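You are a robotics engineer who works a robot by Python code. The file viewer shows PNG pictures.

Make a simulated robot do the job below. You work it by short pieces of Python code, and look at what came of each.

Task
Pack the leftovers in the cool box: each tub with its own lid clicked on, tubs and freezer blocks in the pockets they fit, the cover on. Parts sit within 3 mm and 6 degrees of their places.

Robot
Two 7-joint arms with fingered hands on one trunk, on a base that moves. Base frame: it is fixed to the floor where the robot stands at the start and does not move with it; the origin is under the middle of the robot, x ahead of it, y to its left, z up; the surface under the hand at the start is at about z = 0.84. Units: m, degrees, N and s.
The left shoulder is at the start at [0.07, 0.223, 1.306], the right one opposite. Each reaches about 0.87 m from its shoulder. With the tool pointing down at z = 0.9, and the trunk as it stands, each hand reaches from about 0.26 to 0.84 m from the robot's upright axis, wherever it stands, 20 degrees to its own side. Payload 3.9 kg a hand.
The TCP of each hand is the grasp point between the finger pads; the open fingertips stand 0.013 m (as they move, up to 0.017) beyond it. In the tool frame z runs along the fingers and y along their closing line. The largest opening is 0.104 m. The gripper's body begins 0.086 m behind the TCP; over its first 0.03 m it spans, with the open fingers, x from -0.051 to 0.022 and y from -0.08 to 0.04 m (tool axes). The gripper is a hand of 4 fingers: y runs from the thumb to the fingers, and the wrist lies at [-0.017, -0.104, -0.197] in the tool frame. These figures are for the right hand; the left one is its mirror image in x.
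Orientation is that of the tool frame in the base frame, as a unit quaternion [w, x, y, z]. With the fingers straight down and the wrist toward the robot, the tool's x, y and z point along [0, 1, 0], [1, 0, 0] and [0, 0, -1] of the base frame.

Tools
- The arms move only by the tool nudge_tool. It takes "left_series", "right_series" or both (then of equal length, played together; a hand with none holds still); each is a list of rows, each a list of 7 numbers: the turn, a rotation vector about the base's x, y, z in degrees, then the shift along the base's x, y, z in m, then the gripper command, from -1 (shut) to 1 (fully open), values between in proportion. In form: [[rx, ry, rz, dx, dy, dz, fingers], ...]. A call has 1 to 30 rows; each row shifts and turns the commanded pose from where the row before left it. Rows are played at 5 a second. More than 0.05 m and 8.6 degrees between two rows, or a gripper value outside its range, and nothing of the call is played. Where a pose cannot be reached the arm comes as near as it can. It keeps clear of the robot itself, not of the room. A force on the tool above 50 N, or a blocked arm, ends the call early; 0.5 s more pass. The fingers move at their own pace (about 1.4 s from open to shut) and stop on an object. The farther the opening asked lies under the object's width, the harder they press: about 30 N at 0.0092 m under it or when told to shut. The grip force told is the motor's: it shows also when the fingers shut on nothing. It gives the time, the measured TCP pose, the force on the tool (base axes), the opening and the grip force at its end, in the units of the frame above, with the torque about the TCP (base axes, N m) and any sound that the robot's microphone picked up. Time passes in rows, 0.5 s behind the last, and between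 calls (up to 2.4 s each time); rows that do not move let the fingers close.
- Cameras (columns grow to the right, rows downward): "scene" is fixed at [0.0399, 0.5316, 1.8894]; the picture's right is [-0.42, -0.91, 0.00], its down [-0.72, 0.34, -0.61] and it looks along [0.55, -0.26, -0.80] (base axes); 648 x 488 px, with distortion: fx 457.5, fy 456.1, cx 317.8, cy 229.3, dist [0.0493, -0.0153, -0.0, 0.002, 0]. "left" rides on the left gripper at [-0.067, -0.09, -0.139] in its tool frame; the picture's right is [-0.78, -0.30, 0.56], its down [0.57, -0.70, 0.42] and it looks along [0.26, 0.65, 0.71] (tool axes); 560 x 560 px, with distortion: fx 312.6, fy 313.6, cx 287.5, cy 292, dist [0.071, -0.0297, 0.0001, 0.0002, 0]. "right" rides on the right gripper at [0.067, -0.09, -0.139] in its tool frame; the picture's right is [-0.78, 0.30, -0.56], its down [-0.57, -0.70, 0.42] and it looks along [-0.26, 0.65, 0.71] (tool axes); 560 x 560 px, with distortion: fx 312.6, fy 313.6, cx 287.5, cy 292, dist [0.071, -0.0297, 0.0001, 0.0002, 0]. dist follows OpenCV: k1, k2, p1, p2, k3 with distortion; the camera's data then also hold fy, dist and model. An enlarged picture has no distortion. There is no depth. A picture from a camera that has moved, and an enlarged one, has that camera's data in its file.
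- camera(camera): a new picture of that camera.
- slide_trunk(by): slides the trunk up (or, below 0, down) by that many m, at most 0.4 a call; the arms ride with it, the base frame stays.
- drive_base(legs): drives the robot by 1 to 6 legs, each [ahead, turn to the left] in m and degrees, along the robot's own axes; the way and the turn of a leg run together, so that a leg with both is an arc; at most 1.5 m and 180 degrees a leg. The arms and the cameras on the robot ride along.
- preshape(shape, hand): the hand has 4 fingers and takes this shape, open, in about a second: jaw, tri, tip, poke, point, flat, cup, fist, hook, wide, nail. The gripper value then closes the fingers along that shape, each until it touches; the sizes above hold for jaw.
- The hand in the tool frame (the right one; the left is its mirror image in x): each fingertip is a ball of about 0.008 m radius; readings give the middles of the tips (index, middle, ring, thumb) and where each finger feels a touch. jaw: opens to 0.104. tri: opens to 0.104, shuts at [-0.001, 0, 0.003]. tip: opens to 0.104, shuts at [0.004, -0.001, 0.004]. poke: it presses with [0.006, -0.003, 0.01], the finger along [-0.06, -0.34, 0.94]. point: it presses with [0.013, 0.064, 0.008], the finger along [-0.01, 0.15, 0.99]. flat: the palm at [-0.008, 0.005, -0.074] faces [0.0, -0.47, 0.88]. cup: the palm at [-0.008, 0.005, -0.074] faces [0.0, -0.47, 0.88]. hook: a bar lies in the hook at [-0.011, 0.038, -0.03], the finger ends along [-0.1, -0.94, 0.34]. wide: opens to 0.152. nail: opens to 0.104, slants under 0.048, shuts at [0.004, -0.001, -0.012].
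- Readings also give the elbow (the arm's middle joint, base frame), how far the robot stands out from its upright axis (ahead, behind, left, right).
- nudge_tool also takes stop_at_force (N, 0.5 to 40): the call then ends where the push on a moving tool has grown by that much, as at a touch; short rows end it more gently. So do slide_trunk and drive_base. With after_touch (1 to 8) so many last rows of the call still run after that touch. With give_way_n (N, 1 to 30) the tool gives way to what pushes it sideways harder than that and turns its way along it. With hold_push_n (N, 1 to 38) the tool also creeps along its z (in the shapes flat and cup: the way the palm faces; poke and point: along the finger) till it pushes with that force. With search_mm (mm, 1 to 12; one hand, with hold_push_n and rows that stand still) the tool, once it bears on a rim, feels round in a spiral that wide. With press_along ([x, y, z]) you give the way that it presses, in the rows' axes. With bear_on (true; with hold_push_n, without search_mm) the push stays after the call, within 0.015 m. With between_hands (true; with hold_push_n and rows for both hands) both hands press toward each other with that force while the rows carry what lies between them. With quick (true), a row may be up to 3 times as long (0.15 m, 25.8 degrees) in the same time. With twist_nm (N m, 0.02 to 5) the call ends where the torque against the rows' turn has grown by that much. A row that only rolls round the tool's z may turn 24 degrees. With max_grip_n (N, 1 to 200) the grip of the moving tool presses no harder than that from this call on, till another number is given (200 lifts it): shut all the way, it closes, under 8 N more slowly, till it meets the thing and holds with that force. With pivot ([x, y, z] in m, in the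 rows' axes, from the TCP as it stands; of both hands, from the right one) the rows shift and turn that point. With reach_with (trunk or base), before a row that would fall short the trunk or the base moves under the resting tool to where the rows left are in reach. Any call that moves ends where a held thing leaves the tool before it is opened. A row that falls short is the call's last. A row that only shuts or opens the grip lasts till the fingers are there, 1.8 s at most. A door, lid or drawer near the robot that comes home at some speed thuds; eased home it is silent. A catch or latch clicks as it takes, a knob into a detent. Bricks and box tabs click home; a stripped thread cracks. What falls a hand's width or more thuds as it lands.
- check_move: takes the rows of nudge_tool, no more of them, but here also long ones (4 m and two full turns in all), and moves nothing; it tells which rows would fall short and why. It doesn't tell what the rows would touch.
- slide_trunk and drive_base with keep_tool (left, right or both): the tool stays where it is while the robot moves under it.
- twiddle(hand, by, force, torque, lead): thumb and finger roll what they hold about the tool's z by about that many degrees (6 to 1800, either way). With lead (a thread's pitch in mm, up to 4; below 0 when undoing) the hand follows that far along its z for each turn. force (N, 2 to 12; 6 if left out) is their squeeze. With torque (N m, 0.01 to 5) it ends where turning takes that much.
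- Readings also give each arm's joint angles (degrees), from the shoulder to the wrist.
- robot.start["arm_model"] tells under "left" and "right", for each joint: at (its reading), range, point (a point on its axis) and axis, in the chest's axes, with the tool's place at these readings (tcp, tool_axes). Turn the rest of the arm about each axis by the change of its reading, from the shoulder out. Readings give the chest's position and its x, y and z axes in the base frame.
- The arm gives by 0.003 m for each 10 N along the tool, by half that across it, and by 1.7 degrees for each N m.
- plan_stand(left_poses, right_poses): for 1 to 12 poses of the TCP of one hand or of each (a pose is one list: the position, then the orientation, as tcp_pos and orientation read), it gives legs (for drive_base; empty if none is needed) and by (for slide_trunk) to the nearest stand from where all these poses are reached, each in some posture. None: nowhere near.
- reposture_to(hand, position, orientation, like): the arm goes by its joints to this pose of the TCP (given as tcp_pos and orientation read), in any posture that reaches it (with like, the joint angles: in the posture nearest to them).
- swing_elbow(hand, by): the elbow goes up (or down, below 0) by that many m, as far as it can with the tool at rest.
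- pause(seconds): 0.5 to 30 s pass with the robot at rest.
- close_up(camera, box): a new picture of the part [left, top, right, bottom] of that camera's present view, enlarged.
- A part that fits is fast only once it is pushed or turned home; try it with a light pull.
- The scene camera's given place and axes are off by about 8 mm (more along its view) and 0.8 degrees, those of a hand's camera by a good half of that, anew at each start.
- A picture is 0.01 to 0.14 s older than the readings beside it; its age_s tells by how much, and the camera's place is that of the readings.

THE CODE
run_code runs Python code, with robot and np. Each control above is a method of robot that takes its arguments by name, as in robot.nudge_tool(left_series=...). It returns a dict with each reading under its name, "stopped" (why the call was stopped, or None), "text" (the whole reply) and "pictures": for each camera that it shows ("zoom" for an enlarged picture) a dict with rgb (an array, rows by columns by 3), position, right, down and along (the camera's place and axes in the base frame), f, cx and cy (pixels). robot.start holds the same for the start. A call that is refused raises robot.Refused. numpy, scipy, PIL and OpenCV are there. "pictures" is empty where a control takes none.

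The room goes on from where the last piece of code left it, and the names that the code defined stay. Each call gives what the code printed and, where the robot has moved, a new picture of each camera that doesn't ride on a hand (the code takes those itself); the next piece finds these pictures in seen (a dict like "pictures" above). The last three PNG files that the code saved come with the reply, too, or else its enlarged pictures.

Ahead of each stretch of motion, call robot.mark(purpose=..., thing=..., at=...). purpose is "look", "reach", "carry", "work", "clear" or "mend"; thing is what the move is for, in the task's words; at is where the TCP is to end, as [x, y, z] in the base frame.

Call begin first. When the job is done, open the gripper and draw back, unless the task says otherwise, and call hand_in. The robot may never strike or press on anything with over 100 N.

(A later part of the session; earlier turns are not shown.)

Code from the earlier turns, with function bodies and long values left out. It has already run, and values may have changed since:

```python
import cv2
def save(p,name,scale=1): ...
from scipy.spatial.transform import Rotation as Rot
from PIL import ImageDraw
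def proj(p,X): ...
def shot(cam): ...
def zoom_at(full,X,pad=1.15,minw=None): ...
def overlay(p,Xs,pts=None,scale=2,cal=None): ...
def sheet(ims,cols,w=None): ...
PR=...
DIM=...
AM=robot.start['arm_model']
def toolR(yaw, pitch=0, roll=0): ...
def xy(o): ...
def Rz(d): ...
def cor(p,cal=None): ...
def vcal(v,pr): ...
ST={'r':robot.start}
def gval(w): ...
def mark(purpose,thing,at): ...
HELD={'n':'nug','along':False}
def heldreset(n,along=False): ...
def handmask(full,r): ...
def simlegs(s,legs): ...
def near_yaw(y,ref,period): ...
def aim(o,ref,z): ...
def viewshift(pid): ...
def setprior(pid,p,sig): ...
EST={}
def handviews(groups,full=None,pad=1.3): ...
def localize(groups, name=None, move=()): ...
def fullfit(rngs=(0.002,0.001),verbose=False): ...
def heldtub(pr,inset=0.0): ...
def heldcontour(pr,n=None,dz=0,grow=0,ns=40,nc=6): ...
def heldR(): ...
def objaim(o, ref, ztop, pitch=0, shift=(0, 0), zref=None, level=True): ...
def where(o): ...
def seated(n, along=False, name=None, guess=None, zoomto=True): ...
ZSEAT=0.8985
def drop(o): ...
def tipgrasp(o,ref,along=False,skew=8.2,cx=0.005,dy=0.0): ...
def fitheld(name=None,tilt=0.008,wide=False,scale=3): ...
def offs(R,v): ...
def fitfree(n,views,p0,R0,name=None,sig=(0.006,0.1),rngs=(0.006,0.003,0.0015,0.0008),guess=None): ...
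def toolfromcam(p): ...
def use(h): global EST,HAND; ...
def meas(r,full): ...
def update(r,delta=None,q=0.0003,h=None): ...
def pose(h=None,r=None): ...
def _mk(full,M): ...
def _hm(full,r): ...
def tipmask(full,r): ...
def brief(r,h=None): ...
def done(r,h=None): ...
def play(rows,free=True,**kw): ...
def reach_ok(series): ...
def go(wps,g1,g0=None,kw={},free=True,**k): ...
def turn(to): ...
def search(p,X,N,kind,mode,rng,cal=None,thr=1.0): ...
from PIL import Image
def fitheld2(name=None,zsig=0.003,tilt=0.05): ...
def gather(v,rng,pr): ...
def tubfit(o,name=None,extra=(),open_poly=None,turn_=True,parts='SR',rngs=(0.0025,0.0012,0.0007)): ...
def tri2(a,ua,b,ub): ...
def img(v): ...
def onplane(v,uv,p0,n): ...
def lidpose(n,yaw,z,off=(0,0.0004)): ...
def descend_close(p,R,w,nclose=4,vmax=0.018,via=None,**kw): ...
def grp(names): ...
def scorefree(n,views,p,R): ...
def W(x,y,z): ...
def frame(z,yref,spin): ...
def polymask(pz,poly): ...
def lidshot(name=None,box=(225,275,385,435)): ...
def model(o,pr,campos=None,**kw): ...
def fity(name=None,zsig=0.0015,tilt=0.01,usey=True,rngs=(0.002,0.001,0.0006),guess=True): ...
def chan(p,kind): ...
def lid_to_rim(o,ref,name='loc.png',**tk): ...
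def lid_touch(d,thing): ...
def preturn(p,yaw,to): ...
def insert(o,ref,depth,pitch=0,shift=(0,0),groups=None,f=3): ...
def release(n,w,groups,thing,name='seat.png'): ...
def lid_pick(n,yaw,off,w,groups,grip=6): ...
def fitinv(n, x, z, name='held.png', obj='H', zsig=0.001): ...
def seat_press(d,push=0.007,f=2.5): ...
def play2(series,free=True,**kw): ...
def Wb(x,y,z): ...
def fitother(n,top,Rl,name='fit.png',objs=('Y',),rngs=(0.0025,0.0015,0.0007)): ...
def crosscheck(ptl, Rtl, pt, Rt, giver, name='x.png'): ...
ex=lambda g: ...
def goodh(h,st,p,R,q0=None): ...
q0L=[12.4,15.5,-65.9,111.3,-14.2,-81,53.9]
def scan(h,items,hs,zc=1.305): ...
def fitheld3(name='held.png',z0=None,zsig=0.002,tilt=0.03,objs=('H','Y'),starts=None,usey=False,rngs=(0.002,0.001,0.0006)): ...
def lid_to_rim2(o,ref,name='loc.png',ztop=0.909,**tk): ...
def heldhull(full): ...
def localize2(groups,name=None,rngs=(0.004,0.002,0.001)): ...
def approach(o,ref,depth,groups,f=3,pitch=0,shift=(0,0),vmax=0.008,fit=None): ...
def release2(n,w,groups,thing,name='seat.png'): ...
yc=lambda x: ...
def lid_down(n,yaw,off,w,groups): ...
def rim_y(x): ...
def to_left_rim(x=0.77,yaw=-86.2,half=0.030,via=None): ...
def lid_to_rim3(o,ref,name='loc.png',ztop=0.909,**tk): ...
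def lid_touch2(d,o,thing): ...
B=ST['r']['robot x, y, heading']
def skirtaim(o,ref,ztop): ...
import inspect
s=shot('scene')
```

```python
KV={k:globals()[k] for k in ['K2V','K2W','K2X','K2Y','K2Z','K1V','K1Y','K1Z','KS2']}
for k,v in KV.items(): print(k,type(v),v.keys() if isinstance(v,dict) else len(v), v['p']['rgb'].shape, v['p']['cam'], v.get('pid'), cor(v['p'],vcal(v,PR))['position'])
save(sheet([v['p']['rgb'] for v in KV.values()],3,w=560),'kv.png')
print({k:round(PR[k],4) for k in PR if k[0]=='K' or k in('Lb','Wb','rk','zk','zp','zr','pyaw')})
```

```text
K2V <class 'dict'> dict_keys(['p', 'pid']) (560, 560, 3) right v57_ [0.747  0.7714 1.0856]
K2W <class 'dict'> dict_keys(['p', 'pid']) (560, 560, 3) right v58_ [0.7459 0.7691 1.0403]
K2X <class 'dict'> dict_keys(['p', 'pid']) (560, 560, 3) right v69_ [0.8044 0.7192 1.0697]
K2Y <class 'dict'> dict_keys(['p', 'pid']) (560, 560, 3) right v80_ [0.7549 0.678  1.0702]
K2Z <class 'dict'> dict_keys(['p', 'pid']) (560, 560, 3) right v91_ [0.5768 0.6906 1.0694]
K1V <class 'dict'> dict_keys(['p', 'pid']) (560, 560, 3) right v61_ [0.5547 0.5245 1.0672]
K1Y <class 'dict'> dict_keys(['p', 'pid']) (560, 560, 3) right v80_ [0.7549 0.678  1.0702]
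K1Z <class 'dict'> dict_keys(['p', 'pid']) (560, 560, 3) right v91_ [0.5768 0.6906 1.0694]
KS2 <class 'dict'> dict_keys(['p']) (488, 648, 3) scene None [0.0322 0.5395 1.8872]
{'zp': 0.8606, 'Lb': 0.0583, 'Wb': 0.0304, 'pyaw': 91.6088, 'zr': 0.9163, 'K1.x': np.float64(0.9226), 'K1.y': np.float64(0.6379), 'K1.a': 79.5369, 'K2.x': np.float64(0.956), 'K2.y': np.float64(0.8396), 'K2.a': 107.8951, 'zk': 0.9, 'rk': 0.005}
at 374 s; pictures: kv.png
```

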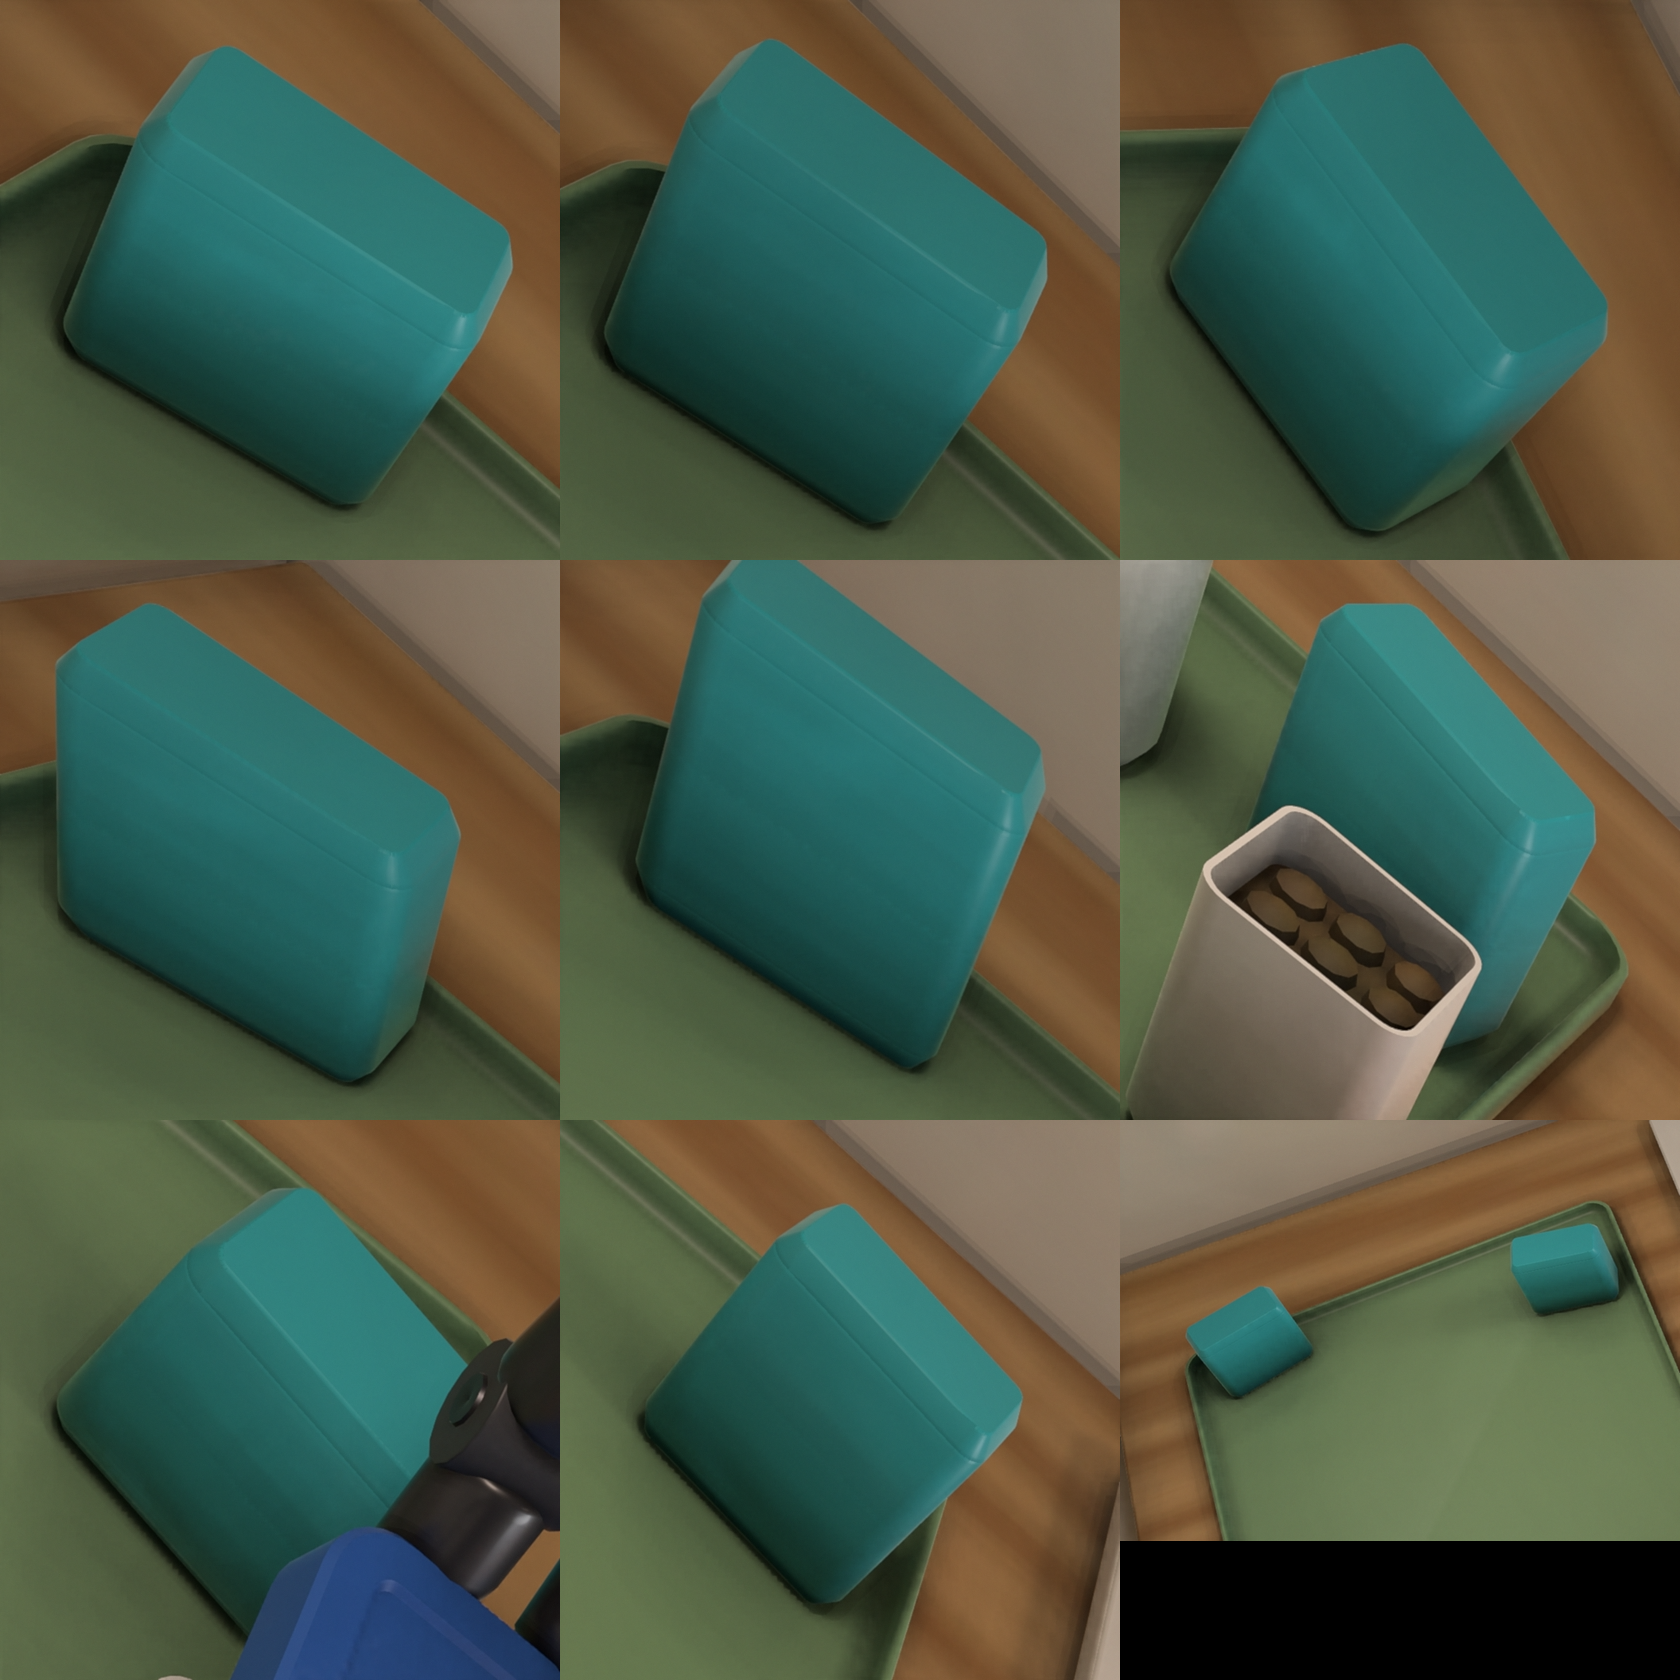

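```python
from scipy.optimize import least_squares
from scipy import ndimage as ndi
def tealness(rgb):
    f=cv2.GaussianBlur(rgb.astype(np.float32),(0,0),0.8); r,g,b=f[...,0],f[...,1],f[...,2]
    return (np.minimum(g,b)-r)/(g+b+8)*2 - 1.5*np.maximum(0,b-g*1.15)/(g+b+8)*2
def tealedge(p,uvc,step=3,avoid=None):
    rgb=p['rgb']; T=tealness(rgb); M=(T>0.3).astype(np.uint8); M=cv2.morphologyEx(M,cv2.MORPH_OPEN,np.ones((3,3),np.uint8))
    n,lab=cv2.connectedComponents(M); 
    best=None
    for i in range(1,n):
        ys,xs=np.nonzero(lab==i)
        if len(xs)<200: continue
        d=np.hypot(xs-uvc[0],ys-uvc[1]).min()-1e-5*len(xs)
        if best is None or d<best[0]: best=(d,i)
    M=ndi.binary_fill_holes(lab==best[1]).astype(np.uint8)
    c=max(cv2.findContours(M,cv2.RETR_EXTERNAL,cv2.CHAIN_APPROX_NONE)[0],key=len)[:,0].astype(float)
    cs=ndi.gaussian_filter1d(c,3,axis=0,mode='wrap'); t=np.roll(cs,-1,0)-np.roll(cs,1,0); t/=np.linalg.norm(t,axis=1)[:,None]+1e-9
    nn=np.c_[-t[:,1],t[:,0]]
    if ((cs-cs.mean(0))*nn).sum()<0: nn=-nn
    H,W=T.shape; out=[]; s=np.linspace(-5,5,41); f=rgb.astype(np.float32); U=np.minimum(f[...,1],f[...,2])-f[...,0]
    for a,m in list(zip(cs,nn))[::step]:
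        if min(a[0],a[1],W-1-a[0],H-1-a[1])<7: continue
        P=a+s[:,None]*m; u=ndi.map_coordinates(U,[P[:,1],P[:,0]],order=1); hi,lo=u[:6].mean(),u[-6:].mean()
        if hi-lo<12: continue
        e=a+m*(np.clip((u-lo)/(hi-lo),0,1).sum()*0.25-5.125)
        out.append(e)
    out=np.array(out)
    if avoid is not None: out=out[~avoid(out)]
    return out
KG=dict(L=0.0583,W=0.0304,r=0.005,H=0.0555,ch=0.0055,ci=0.003,bh=0.003,bi=0.002)
def rrect(L,W,r,n=5):
    o=[]
    for k,(sx,sy) in enumerate([(1,1),(-1,1),(-1,-1),(1,-1)]):
        a=np.radians(np.linspace(0,90,n)+90*k); o.append(np.c_[sx*(L/2-r)+r*np.cos(a),sy*(W/2-r)+r*np.sin(a)])
    return np.concatenate(o)
def kverts(g):
    o=[]
    for z,i in [(0,g['bi']),(g['bh'],0),(g['H']-g['ch'],0),(g['H'],g['ci'])]:
        c=rrect(g['L']-2*i,g['W']-2*i,max(g['r']-i*0.6,0.0005)); o.append(np.c_[c,np.full(len(c),z)])
    return np.concatenate(o)
from scipy.spatial import ConvexHull
def hulldist(uv,pts):
    E=ConvexHull(uv).equations; return (pts@E[:,:2].T+E[:,2]).max(1)
ZT=0.8446
obs=[]
for nm,k in [('K2V','K2'),('K2W','K2'),('K2X','K2'),('K2Y','K2'),('K2Z','K2'),('K1V','K1'),('K1Y','K1'),('K1Z','K1'),('KS2','K1'),('KS2','K2')]:
    v=KV[nm]; q=cor(v['p'],vcal(v,PR)); c=np.r_[xy(k),0.875]; e=tealedge(v['p'],proj(q,c)[0],step=3 if nm!='KS2' else 2)
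    mp=np.linalg.norm(c-q['position'])/q['f']; obs.append([nm,k,q,e,mp,v]); print(nm,k,len(e),mp*1000)
GK=list(KG); nms=sorted(set(o[0] for o in obs))
def unpack(x):
    g=dict(zip(GK,x[:8])); P={'K1':x[8:11],'K2':x[11:14]}; sh=dict(zip(nms,x[14:].reshape(-1,3))); return g,P,sh
def kres(x,rep=False):
    g,P,sh=unpack(x); V=kverts(g); o=[]
    for nm,k,q,e,mp,v in obs:
        X=V@Rz(P[k][2]*1000).T+[P[k][0],P[k][1],ZT]+sh[nm]; d=hulldist(proj(q,X),e)*mp/0.0002
        o.append(np.sign(d)*np.sqrt(2*np.log1p(d*d/2))*0.3)
        if rep: print(nm,k,'med %.2f mm'%(np.median(abs(d))*0.2),(sh[nm]*1000).round(1))
    return np.r_[np.concatenate(o),x[14:]/0.0008]
x0=np.r_[[KG[k] for k in GK],xy('K1'),PR['K1.a']/1000,xy('K2'),PR['K2.a']/1000,np.zeros(3*len(nms))]
S=least_squares(kres,x0,x_scale=0.001,diff_step=None,max_nfev=60); kres(S.x,True); g,P,sh=unpack(S.x); print({k:round(v*1000,2) for k,v in g.items()},P)
ims=[]
for nm,k,q,e,mp,v in obs[:9]:
    X=kverts(g)@Rz(P[k][2]*1000).T+[P[k][0],P[k][1],ZT]+sh[nm]; ims.append(overlay(v['p'],[X],e,1,vcal(v,PR)))
save(sheet(ims,3,w=560),'kfit.png')
```

```text
K2V K2 342 0.18005452472435435
K2W K2 370 0.18701706268996446
K2X K2 288 0.16353755028666106
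K2Y K2 394 0.24921923199523674
K2Z K2 386 0.23839987408131463
K1V K1 345 0.252325022838535
K1Y K1 234 0.15585818551623298
K1Z K1 291 0.21591243621460865
KS2 K1 175 0.6173040263692452
KS2 K2 167 0.6406845055168363
K2V K2 med 0.11 mm [0.3 0.1 0.4]
K2W K2 med 0.06 mm [0.  0.1 0.3]
K2X K2 med 0.07 mm [ 0.2  0.1 -0.3]
K2Y K2 med 0.10 mm [-0.3 -0.5  0.2]
K2Z K2 med 0.07 mm [-0.3  0.   0.5]
K1V K1 med 0.16 mm [-0.1  0.4  0.1]
K1Y K1 med 0.36 mm [ 0.2 -0.2 -0.4]
K1Z K1 med 0.09 mm [-0.4 -0.1  0.3]
KS2 K1 med 0.18 mm [ 0.4  0.2 -0. ]
KS2 K2 med 0.13 mm [ 0.4  0.2 -0. ]
{'L': np.float64(57.39), 'W': np.float64(28.43), 'r': np.float64(4.44), 'H': np.float64(55.44), 'ch': np.float64(6.12), 'ci': np.float64(2.77), 'bh': np.float64(6.99), 'bi': np.float64(2.99)} {'K1': array([0.925 , 0.6385, 0.0786]), 'K2': array([0.9576, 0.8396, 0.1063])}
at 374 s; pictures: kfit.png
```

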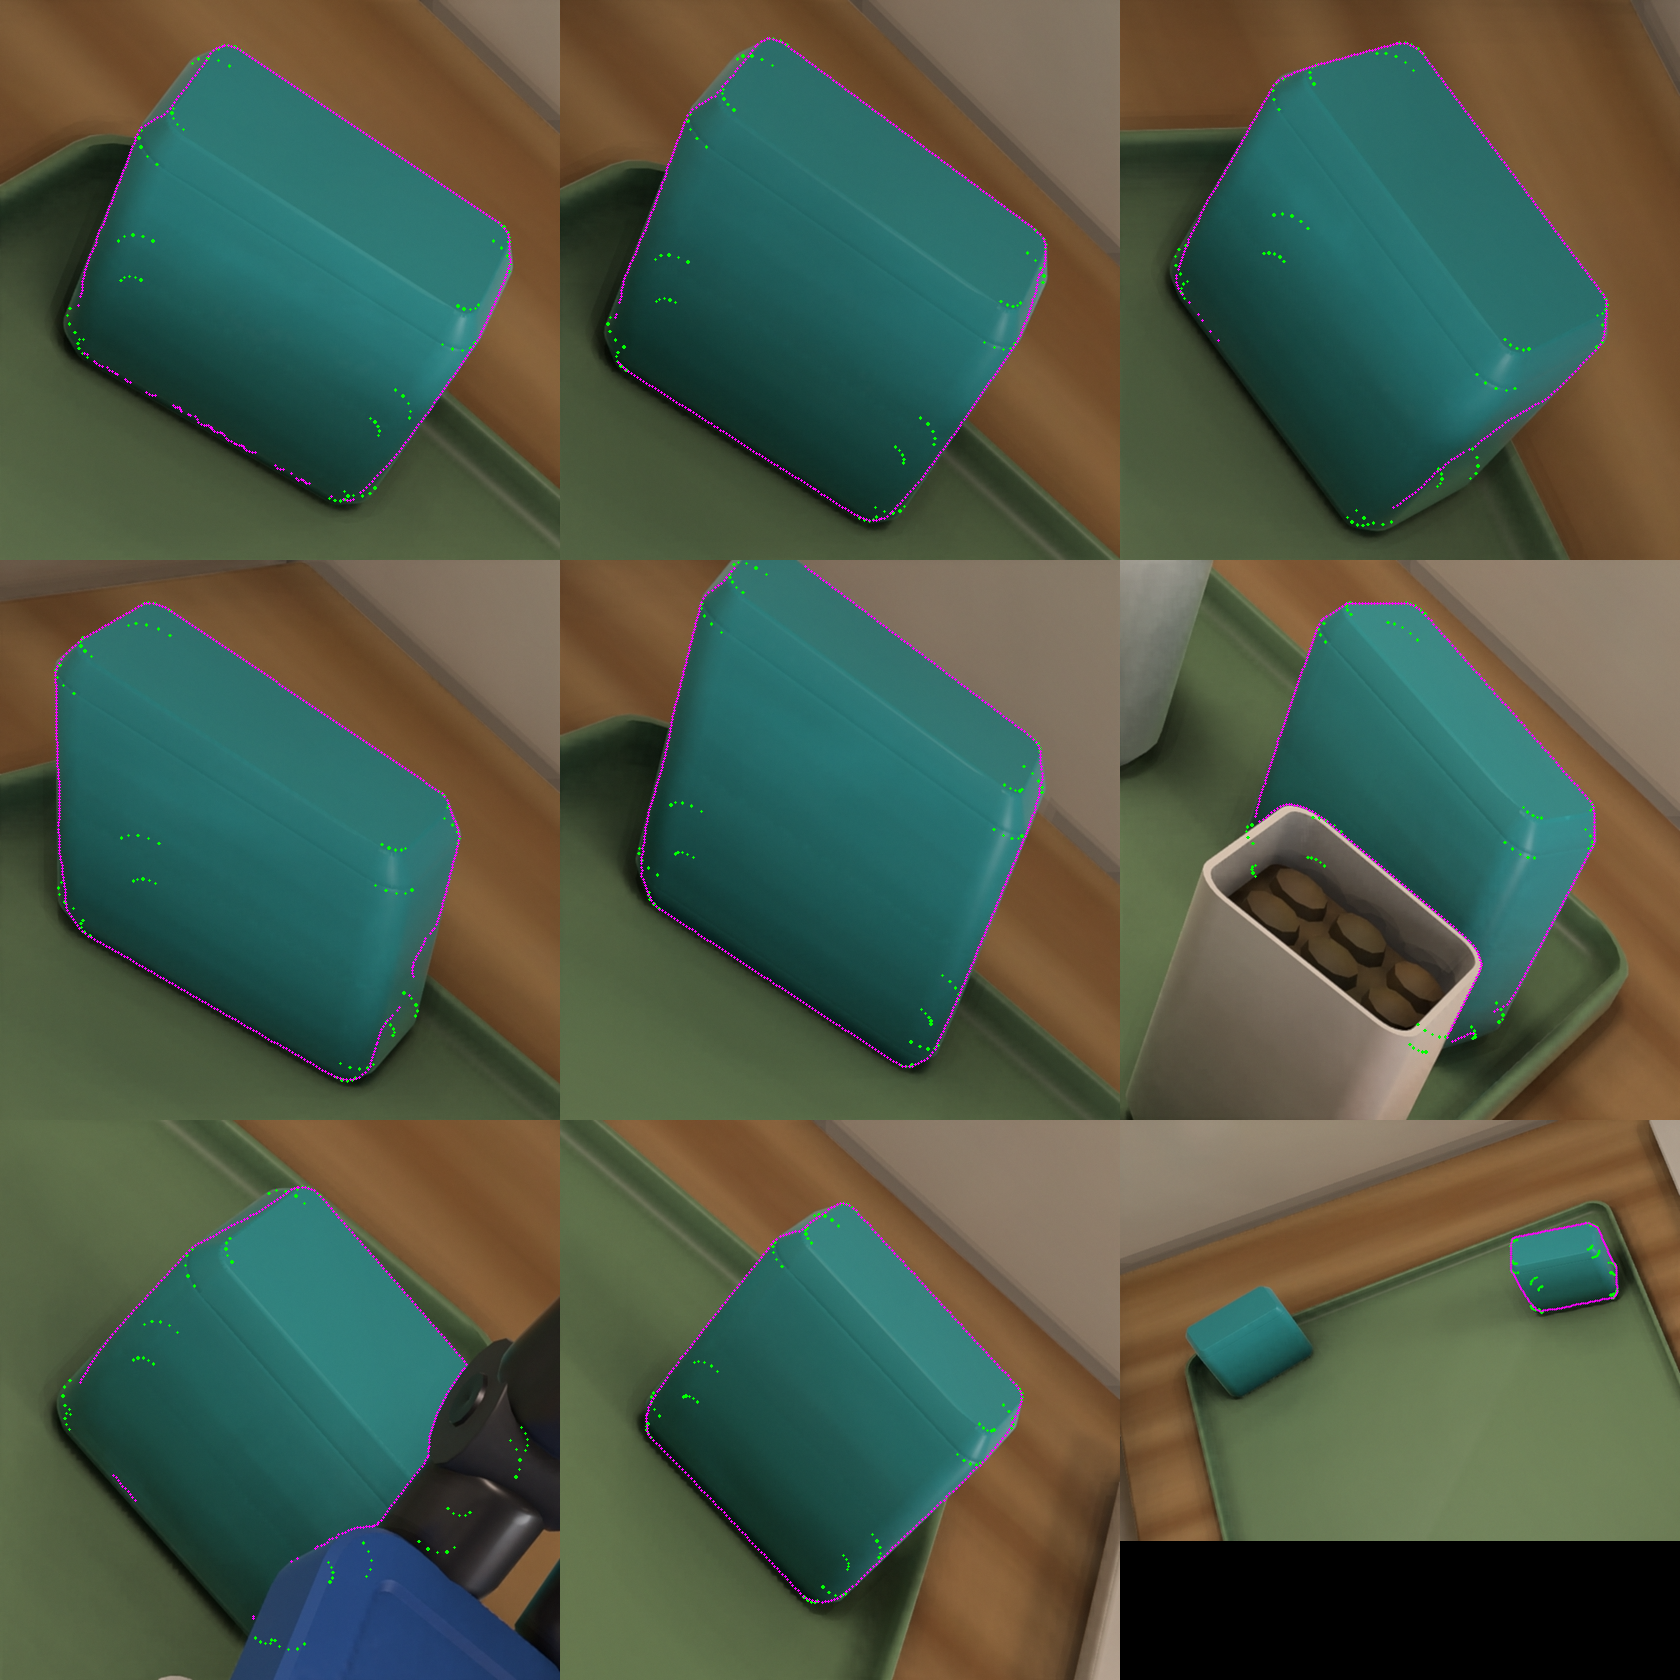

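```python
def siledges(q,X,rng,mp,step=4,mask=None,inside=0.12):
    # sample the hull's outline, look for the strongest colour edge along the normals
    rgb=cv2.GaussianBlur(q['rgb'].astype(np.float32),(0,0),1.0); F=np.sqrt(rgb+2); T=tealness(q['rgb'])
    uv=proj(q,X); h=uv[ConvexHull(uv).vertices]; h=np.r_[h,h[:1]]; seg=np.linalg.norm(np.diff(h,axis=0),axis=1); s=np.r_[0,np.cumsum(seg)]
    t=np.arange(0,s[-1],step); P=np.c_[np.interp(t,s,h[:,0]),np.interp(t,s,h[:,1])]; i=np.clip(np.searchsorted(s,t,'right')-1,0,len(seg)-1)
    d=np.diff(h,axis=0)[i]/seg[i,None]; n=np.c_[d[:,1],-d[:,0]]
    if ((P-P.mean(0))*n).sum()<0: n=-n
    R=max(2.5,rng/mp); o=np.arange(-R-1,R+1.01,0.5); H,W=T.shape; out=[]
    for a,m,dd in zip(P,n,d):
        if min(a[0],a[1],W-1-a[0],H-1-a[1])<R+3: continue
        if mask is not None and mask(np.array([a,a+R*m,a-R*m])).any(): continue
        pr=0
        for k in (-1.5,0,1.5):
            Q=a+k*dd+o[:,None]*m; pr=pr+np.stack([ndi.map_coordinates(F[...,c],[Q[:,1],Q[:,0]],order=1) for c in range(3)],1)/3
        g=np.linalg.norm(pr[2:]-pr[:-2],axis=1); j=int(np.argmax(g))
        if j==0 or j==len(g)-1 or g[j]<0.25: continue
        e=o[j+1]+0.5*0.5*(g[j-1]-g[j+1])/(g[j-1]-2*g[j]+g[j+1]-1e-9); E=a+e*m; I=E-m*0.002/mp
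        if ndi.map_coordinates(T,[[I[1]],[I[0]]],order=1)[0]<inside: continue
        out.append(E)
    return np.array(out).reshape(-1,2)
x=S.x.copy()
for rng in (0.0012,0.0008,0.0006):
    g,P,sh=unpack(x)
    for o in obs:
        nm,k,q,e,mp,v=o; X=kverts(g)@Rz(P[k][2]*1000).T+[P[k][0],P[k][1],ZT]+sh[nm]; o[3]=siledges(q,X,rng,mp)
    x=least_squares(kres,x,x_scale=0.001,max_nfev=40).x
kres(x,True); g,P,sh=unpack(x); print({k:round(float(v)*1000,2) for k,v in g.items()},P)
ims=[]
for nm,k,q,e,mp,v in obs[:6]:
    X=kverts(g)@Rz(P[k][2]*1000).T+[P[k][0],P[k][1],ZT]+sh[nm]; ims.append(overlay(v['p'],[X],e,1,vcal(v,PR)))
save(sheet(ims,3,w=560),'kfit.png')
```

```text
K2V K2 med 0.04 mm [-0.4 -0.2  0.6]
K2W K2 med 0.06 mm [-0.2 -0.   0.2]
K2X K2 med 0.06 mm [ 0.3 -0.2 -0.7]
K2Y K2 med 0.08 mm [ 0.2 -0.5 -0.5]
K2Z K2 med 0.09 mm [ 0.1  0.  -0. ]
K1V K1 med 0.05 mm [ 0.1  0.4 -0.4]
K1Y K1 med 0.11 mm [ 1.   0.1 -1.4]
K1Z K1 med 0.06 mm [-0.9  0.3  0.1]
KS2 K1 med 0.10 mm [-0.2  0.1  0.2]
KS2 K2 med 0.30 mm [-0.2  0.1  0.2]
{'L': 57.82, 'W': 29.7, 'r': 5.58, 'H': 55.83, 'ch': 4.71, 'ci': 2.69, 'bh': 6.18, 'bi': 3.03} {'K1': array([0.9243, 0.6383, 0.0787]), 'K2': array([0.9568, 0.8395, 0.1062])}
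at 374 s; pictures: kfit.png
```

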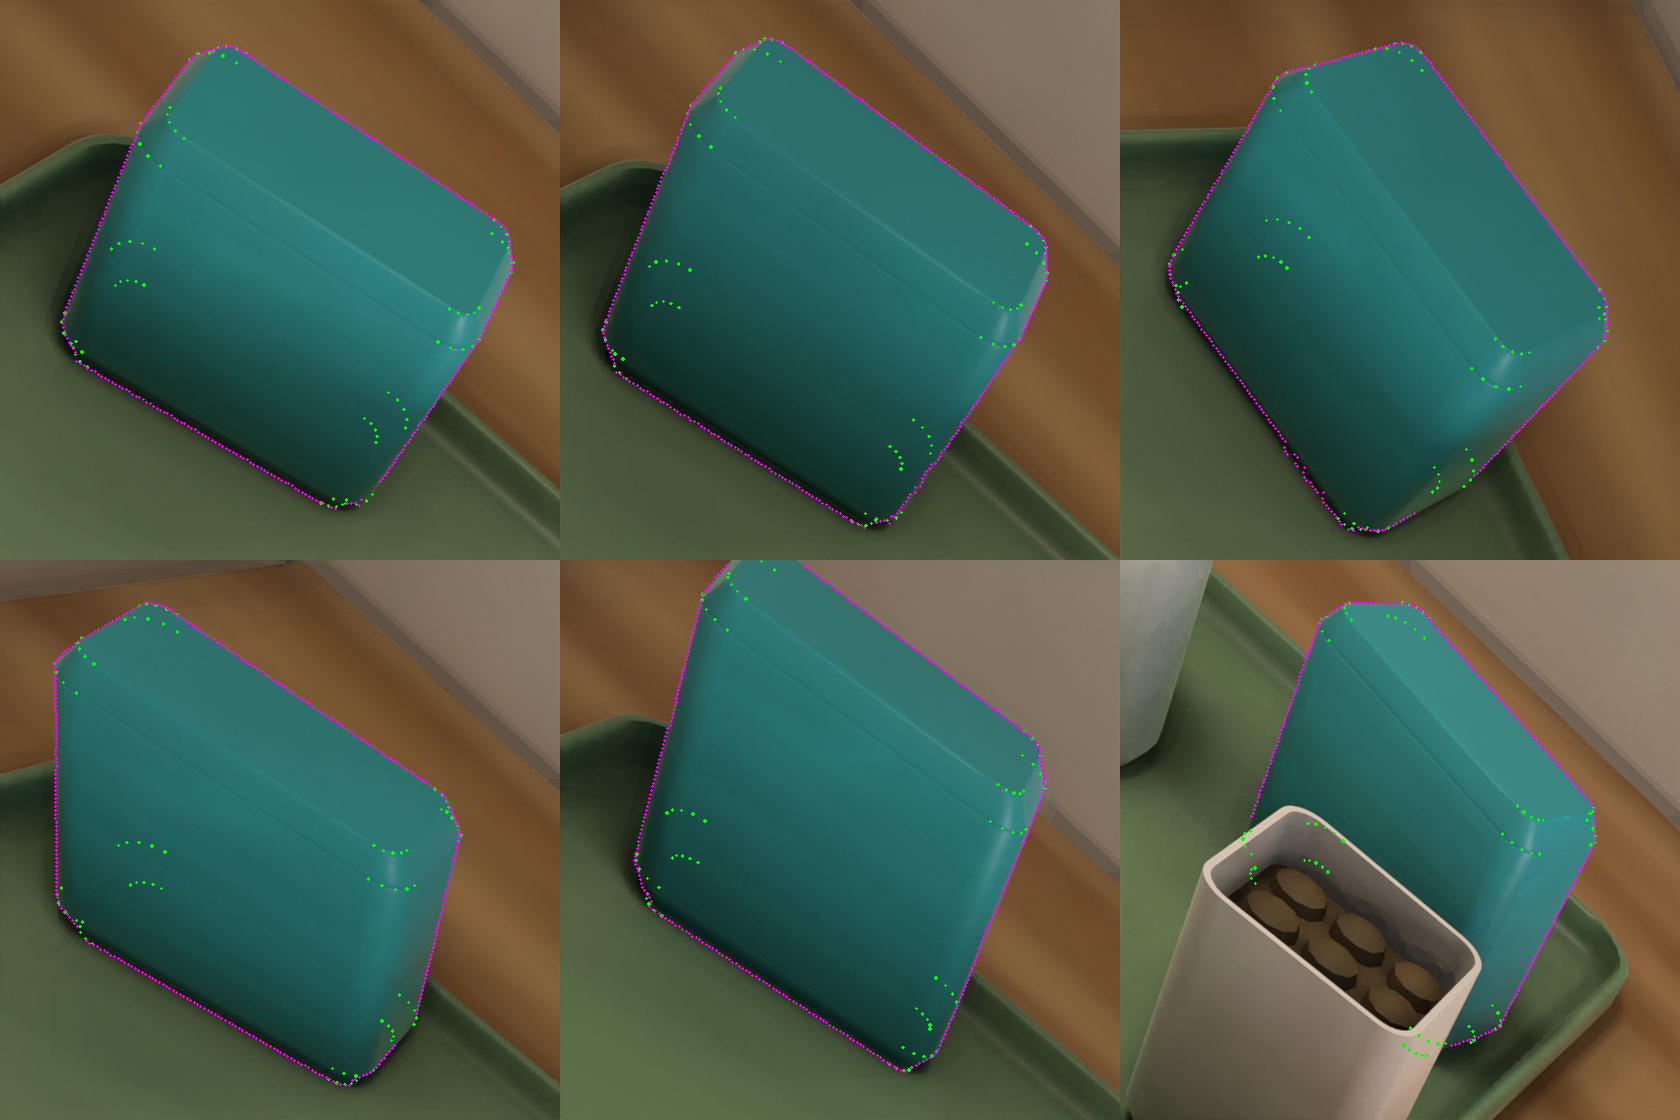

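```python
KG=dict(g); 
for k in P: PR[k+'.x'],PR[k+'.y'],PR[k+'.a']=float(P[k][0]),float(P[k][1]),float(P[k][2]*1000)
r=ST['r']; print({k:r[k] for k in r if 'stand' in k or 'elbow' in k or 'joint' in k}); print(B,q0L, AM['left']['range'])
hs=list(range(-40,25,5))
it=[]
for p in [(0.70,0.70),(0.78,0.68),(0.84,0.66)]:
    for y in (-10,0,10,20,30):
        it.append((str(p),p,y,[0.99]))
it+=[('K1',xy('K1'),-11.3,[0.888,0.98]),('K2',xy('K2'),16.2,[0.888,0.96]),('K2p',xy('K2'),toolR(16.2,8),[0.888,0.96]),('Pb1',xy('Pb1'),1.6,[0.888,0.99]),('Pb2',xy('Pb2'),1.6,[0.888,0.99]),('C',xy('C'),1,[0.887,0.97]),('Cb',(0.6445,0.327),1.6,[0.95,0.99])]
scan('left',it,hs)
print('trunk -0.04'); scan('left',it[-7:],hs,zc=1.265)
```

```text
{'left_joint angles': [-48.5, 63.8, 7.7, 138.5, 83.7, -28.5, -9.6], 'left_elbow': [-0.0755, 0.7579, 1.2308], 'right_joint angles': [-24.8, 40.4, -21.0, 130.2, -10.5, -76.1, 69.1], 'right_elbow': [0.2875, -0.0325, 1.0931], "right joints allow a turn about the tool's z of": [80.0, -80.0], 'stands out': [0.449, 0.235, 0.548, 0.475]}
[0.1648, 0.35, 50.5] [12.4, 15.5, -65.9, 111.3, -14.2, -81, 53.9] [[-66.0, 170.0], [-23.0, 147.0], [-147.0, 147.0], [2.0, 144.0], [-164.0, 164.0], [-115.0, 115.0], [-172.0, 172.0]]
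                           -40 -35 -30 -25 -20 -15 -10  -5   0   5  10  15  20
(0.7, 0.7)             -10 127 128 127 127 125 124 122 120 118 115 111 107 103
(0.7, 0.7)               0 130 130 129 128 127 125 124 122 119 116 113 108 104
(0.7, 0.7)              10 131 131 130 129 128 126 124 123 120 117 113 109 105
(0.7, 0.7)              20 132 131 130 129 128 126 125 123 121 117 114 109 104
(0.7, 0.7)              30 131 131 130 129 127 126 126 124 120 117 113 108 103
(0.78, 0.68)           -10 117 116 116 114 113 111 109 107 103  99  94  89  83
(0.78, 0.68)             0 118 118 117 116 114 113 111 108 105 100  95  90  84
(0.78, 0.68)            10 119 119 118 117 115 114 112 109 105 101  96  91  85
(0.78, 0.68)            20 120 119 118 117 116 115 113 109 105 100  96  91  85
(0.78, 0.68)            30 119 119 118 117 116 115 111 109 105  99  95  90  83
(0.84, 0.66)           -10 107 107 106 104 103 101  98  94  90  84  78  71  63
(0.84, 0.66)             0 109 108 107 106 104 103  99  95  91  86  79  73  65
(0.84, 0.66)            10 110 109 108 107 105 104 100  95  91  86  80  74  67
(0.84, 0.66)            20 110 109 108 107 105 104 100  96  91  85  80  73  66
(0.84, 0.66)            30 109 109 108 107 106 102  99  95  91  83  78  71  65
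K1                   -11.3  79  78  78  75  71  67  60  54  44   .   .   .   .
K2                    16.2   .   .   .   .   .   .   .   .   .   .   .   .   .
K2p                         45  46  45  43  39   .   .   .   .   .   .   .   .
Pb1                    1.6 126 123 120 117 115 112 109 106 103 101  98  96  94
Pb2                    1.6 114 111 108 105 102  99  96  94  92  91  88  84  80
C                        1  86  81  76  70  65  58  49  38   .   .   .   .   .
Cb                     1.6 134 131 128 125 122 118 115 112 110 109 107 103 100
trunk -0.04
                           -40 -35 -30 -25 -20 -15 -10  -5   0   5  10  15  20
K1                   -11.3  84  83  82  81  77  73  67  61  53  42   .   .   .
K2                    16.2  42  43  42  40  35   .   .   .   .   .   .   .   .
K2p                         54  54  53  51  49  42  36   .   .   .   .   .   .
Pb1                    1.6   . 128 125 122 119 116 113 110 108 105 104 106 103
Pb2                    1.6 119 116 113 109 106 103 100  98 100 100  96  92  88
C                        1  91  88  84  78  71  65  58  48  34   .   .   .   .
Cb                     1.6   . 135 132 128 125 122 118 115 116 115 110 107 105
at 374 s; pictures: none, as the robot has not moved
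```

```python
def fut(stand,p,R):
    b=ST['r']['robot x, y, heading']; D=Rz(b[2]-stand[2]); return D@(np.array(p)-[stand[0],stand[1],0])+[b[0],b[1],0], D@R
def chk(h,stand,wps,full=False):
    p,R=pose(h); rows=[]
    for w,Rw in wps:
        Rw=toolR(Rw) if np.isscalar(Rw) else Rw
        p2,R2=fut(stand,w,Rw) if stand is not None else (np.array(w),Rw)
        rows.append([float(x) for x in np.r_[np.degrees(Rot.from_matrix(R2@R.T).as_rotvec()),p2-p,0]]); p,R=p2,R2
    t=robot.check_move(**{h+'_series':rows})['text']; return t if full else t[:420]
k1,k2,pb1,pb2,cc=xy('K1'),xy('K2'),xy('Pb1'),xy('Pb2'),xy('C'); bc=np.array([0.6445,0.327])
route=[((0.8,0.67,0.99),0),(np.r_[k1,0.96],-11.3),(np.r_[k1,0.888],-11.3),(np.r_[k1,0.985],-11.3),(np.r_[pb2,0.985],1.6),(np.r_[pb2,0.888],1.6),(np.r_[pb2,0.96],1.6),
 (np.r_[k2,0.95],16.2),(np.r_[k2,0.888],16.2),(np.r_[k2,0.93],16.2),((0.8,0.65,0.985),10),(np.r_[pb1,0.985],1.6),(np.r_[pb1,0.888],1.6),(np.r_[pb1,0.96],1.6),(np.r_[cc,0.96],1),(np.r_[cc,0.885],1),(np.r_[cc,0.98],1),(np.r_[bc,0.98],1.6),(np.r_[bc,0.95],1.6)]
for st in [(0.164,0.35,-25),(0.164,0.35,-30),(0.19,0.35,-25),(0.19,0.35,-20)]:
    print(st,chk('left',st,route),'\n')
```

```text
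(0.164, 0.35, -25) every row is in reach
left fingertips at the last pose, as now bent (base frame): [[0.551, 0.705, 0.947], [0.535, 0.72, 0.947], [0.486, 0.695, 1.004], [0.483, 0.647, 0.947]] 

(0.164, 0.35, -30) every row is in reach
left fingertips at the last pose, as now bent (base frame): [[0.518, 0.737, 0.947], [0.501, 0.751, 0.947], [0.455, 0.722, 1.004], [0.456, 0.674, 0.947]] 

(0.19, 0.35, -25) every row is in reach
left fingertips at the last pose, as now bent (base frame): [[0.533, 0.686, 0.947], [0.517, 0.702, 0.947], [0.468, 0.676, 1.004], [0.465, 0.628, 0.947]] 

(0.19, 0.35, -20) every row is in reach
left fingertips at the last pose, as now bent (base frame): [[0.56, 0.653, 0.947], [0.546, 0.669, 0.947], [0.495, 0.649, 1.004], [0.488, 0.601, 0.947]]
at 374 s; pictures: scene
```

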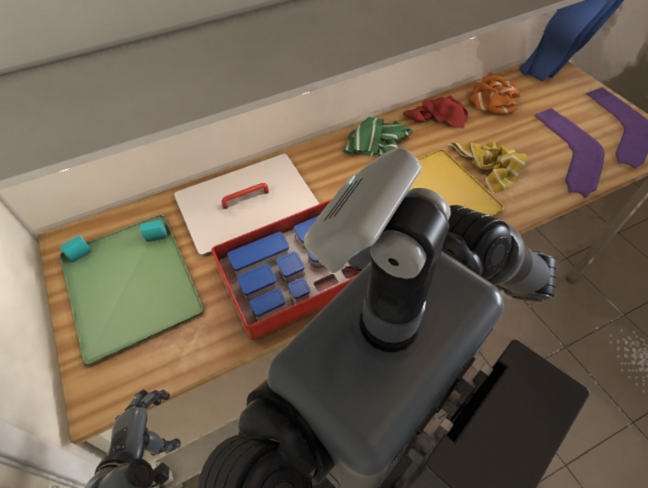

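```python
p,R=pose(); mark('clear','small round tub',p+[0,0,0.095])
r=go([(p+[0,0,0.095],R)],gval(0.049))
ims=[seated(n) for n in ('rnd','rs','pea')]
save(sheet(ims+[EST['full']['rgb']],2),'chk.png')
```

```text
t 375.1 stop=None right [0.649  0.1938 0.9959] F [-0.7, -1.0, -0.2] T [0.0, -0.03, 0.03] open 0.0484 grip 0.0 
  q [-21.3, 43.0, -14.1, 143.3, -1.4, -91.0, 64.3] elbow [0.3136, -0.0363, 1.0988] base [0.164, 0.35, 21.2] chest z 1.3063
   reading minus reckoning mm [ 0.   0.9 -0.7]
   est [0.6492 0.1946 0.997 ] yaw -11.90 [ 0.0068 -0.0406 -0.9992] tips [[0.0095, 0.0317, 0.0035], [-0.011, 0.0315, 0.004], [-0.0307, -0.007, -0.0535], [0.0004, -0.0332, 0.0036]]
Traceback (most recent call last):
  File "code78", line 5, in model
    return _model5(o,pr,campos,**kw)
  File "code64", line 23, in model
    p,R=HELD['pose']; X,N,Rh=heldcontour(pr); c=R.T@(campos-p); near=((c-X)*N).sum(1)>0
                             ~~~~~~~~~~~^^^^
  File "code40", line 6, in heldcontour
    return contour(*c,0,L_,W_,None if n in('rnd','rs') else max(0.002,pr['rl']+grow/2),R=Rh,ns=ns,nc=nc)+(Rh,)
           ~~~~~~~^^^^^^^^^^^^^^^^^^^^^^^^^^^^^^^^^^^^^^^^^^^^^^^^^^^^^^^^^^^^^^^^^^^^^^^^^^^^^^^^^^^^^^
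  File "code6", line 37, in contour
    P,N=rrect(L,W,r,**k); R=Rz(yaw) if R is None else R
        ~~~~~^^^^^^^^^^^
TypeError: rrect() got an unexpected keyword argument 'ns'. Did you mean 'n'?
at 375 s; pictures: scene
```

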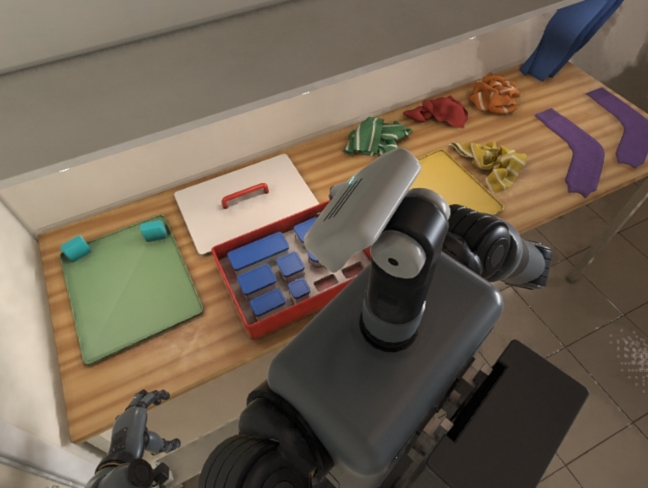

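```python
import linecache,ast,types
krect=rrect
found=[]
for i in range(1,240):
    s_=''.join(linecache.getlines('code%d'%i))
    if not s_: continue
    try: t_=ast.parse(s_)
    except Exception: continue
    for nd in t_.body:
        if isinstance(nd,ast.FunctionDef) and nd.name in ('rrect','unpack','kres','chk','fut','tealness','tealedge','kverts','hulldist','siledges'): found.append((i,nd.name,ast.get_source_segment(s_,nd)))
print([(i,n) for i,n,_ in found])
exec([s for i,n,s in found if n=='rrect'][-1]); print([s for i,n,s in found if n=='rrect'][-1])
def kverts(g):
    o=[]
    for z,i in [(0,g['bi']),(g['bh'],0),(g['H']-g['ch'],0),(g['H'],g['ci'])]:
        c=krect(g['L']-2*i,g['W']-2*i,max(g['r']-i*0.6,0.0005)); o.append(np.c_[c,np.full(len(c),z)])
    return np.concatenate(o)
import dis
mine={'g','P','S','x','obs','sh','KG','GK','hs','it','route','ZT','cc','bc','k1','k2','nms','KV','x0','ims','q','e','c','v','mp','X','o','k','nm','st','p','R','r','y','s','f','rng','ndi'}
for n_,f_ in list(globals().items()):
    if isinstance(f_,types.FunctionType) and f_.__code__.co_filename.startswith('code'):
        cs=[f_.__code__]; u=set()
        while cs:
            c_=cs.pop(); cs+=[k for k in c_.co_consts if isinstance(k,types.CodeType)]
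            u|={i.argval for i in dis.get_instructions(c_) if i.opname=='LOAD_GLOBAL'}
        if u&mine: print(n_,f_.__code__.co_filename,u&mine)
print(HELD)
```

```text
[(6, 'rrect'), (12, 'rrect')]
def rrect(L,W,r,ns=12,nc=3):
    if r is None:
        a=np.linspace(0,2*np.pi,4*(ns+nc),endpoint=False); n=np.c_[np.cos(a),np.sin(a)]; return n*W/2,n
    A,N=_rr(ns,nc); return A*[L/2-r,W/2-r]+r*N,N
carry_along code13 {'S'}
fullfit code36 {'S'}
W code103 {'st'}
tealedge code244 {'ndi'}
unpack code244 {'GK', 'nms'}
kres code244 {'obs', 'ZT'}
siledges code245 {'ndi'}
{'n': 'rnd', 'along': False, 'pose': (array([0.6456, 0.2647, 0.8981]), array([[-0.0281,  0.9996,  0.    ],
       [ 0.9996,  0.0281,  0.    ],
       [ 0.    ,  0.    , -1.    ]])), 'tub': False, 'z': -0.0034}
at 375 s; pictures: none, as the robot has not moved
```

```python
HELD.clear(); HELD.update(n=None,along=False)
ims=[seated(n) for n in ('rnd','rs','pea')]
save(sheet(ims+[EST['full']['rgb']],2),'chk.png')
```

```text
right H:165/0.11
rnd lid off its seat (x: left, y: far, z: down; mm, deg): x=-2.9(0.1) y=2.1(0.1) z=2.0(0.5) a=0.0(0.0) rx=5.0(0.8) ry=2.3(0.9)
right H:147/0.03
rs lid off its seat (x: left, y: far, z: down; mm, deg): x=-0.3(0.2) y=1.6(0.2) z=0.4(0.7) a=-0.0(0.0) rx=-0.2(0.9) ry=0.6(0.9)
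right H:28/0.03
pea lid off its seat (x: left, y: far, z: down; mm, deg): x=0.6(0.6) y=1.0(2.2) z=-0.6(5.9) a=0.0(1.2) rx=-0.1(3.5) ry=0.1(3.0)
at 375 s; pictures: chk.png
```

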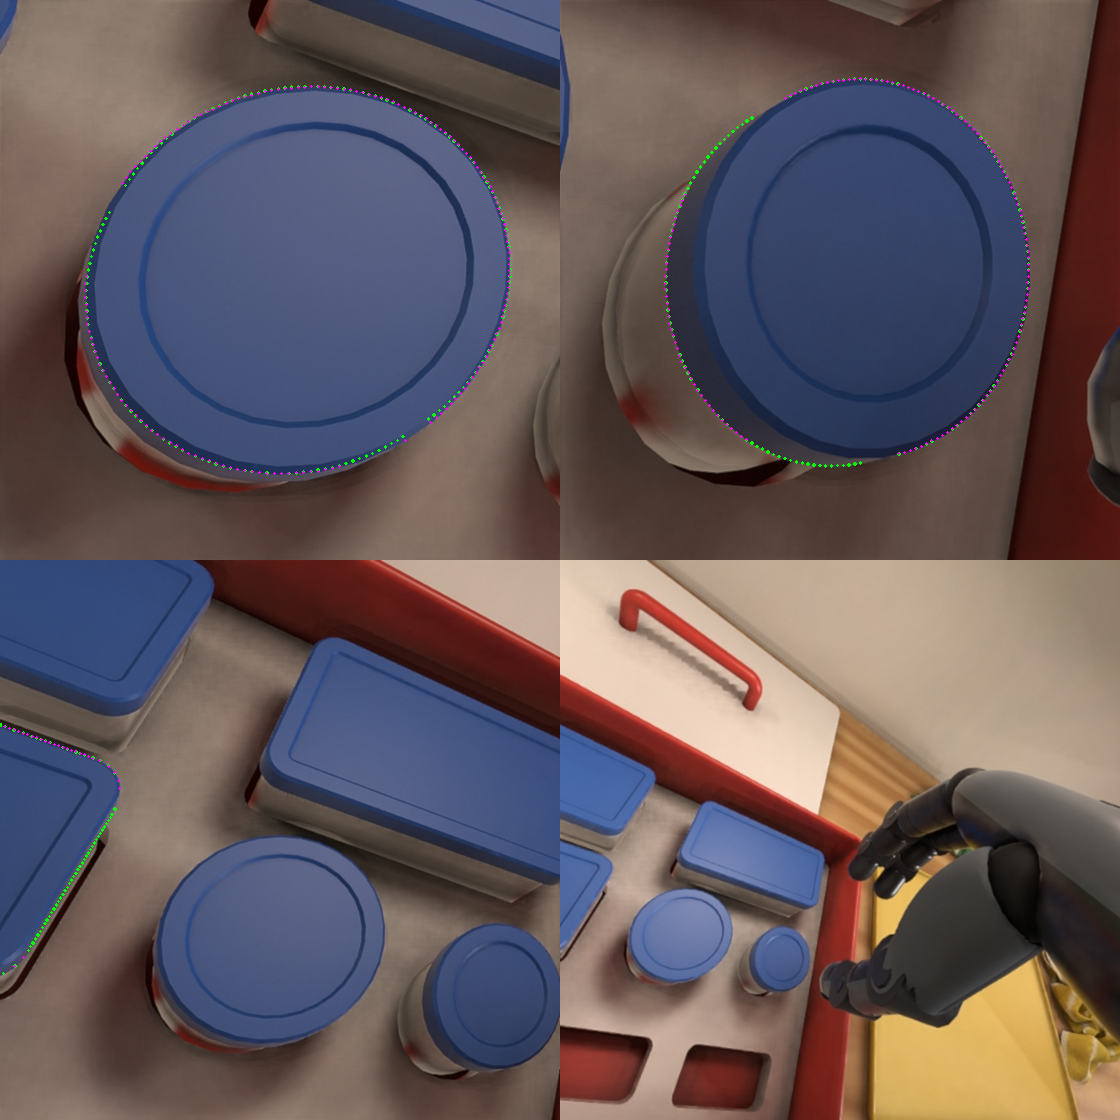

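```python
vs=localize2([['Pb1'],['Pb2'],['Bin']])
full=EST['full']; pid=vs[0]['pid']
c0=np.r_[xy('Prnd'),ZSEAT]; print(ZSEAT,DIM['rnd'],PR[DIM['rnd'][0]],PR[DIM['rs'][0]])
a=np.linspace(0,2*np.pi,120,endpoint=False); U=np.c_[np.cos(a),np.sin(a),0*a]
z=zoom_at(full,np.r_[c0+0.033*U,c0+0.03*U-[0,0,0.04]],1.05); VR=dict(p=z,pid=pid); q=cor(z,vcal(VR,PR))
# rectify on the plane of the lid's top
def rectify(q,c,half,res=0.0001,n=(0,0,1)):
    t=np.arange(-half,half,res); XX,YY=np.meshgrid(-t,-t,indexing='ij'); X=np.c_[XX.ravel()+c[0],YY.ravel()+c[1],np.full(XX.size,c[2])]
    uv=proj(q,X).reshape(len(t),len(t),2).astype(np.float32); return cv2.remap(q['rgb'],uv[...,0],uv[...,1],cv2.INTER_CUBIC)
im=rectify(q,c0,0.04); I=Image.fromarray(im); d=ImageDraw.Draw(I)
for rr in (0.0225,0.0305): d.ellipse([400-rr*1e4,400-rr*1e4,400+rr*1e4,400+rr*1e4],outline=(255,255,0))
d.line([390,400,410,400],fill=(255,255,0)); d.line([400,390,400,410],fill=(255,255,0))
save(sheet([np.array(I),np.array(Image.fromarray(z['rgb']).resize((800,800),Image.LANCZOS))],2),'rnd.png')
```

```text
v100_ Pb1:80/0.11 Pb2:131/0.06 Bin:27/0.11
localized [0.6488 0.1952 0.9963] shift mm [-0.33  0.62 -0.66] rot [ 0.   -0.01 -0.  ] sd [0.32 0.31 0.3 ]
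0.8985 ('W1', 'W1') 0.053230520837157715 0.04018982260376149
at 375 s; pictures: rnd.png
```

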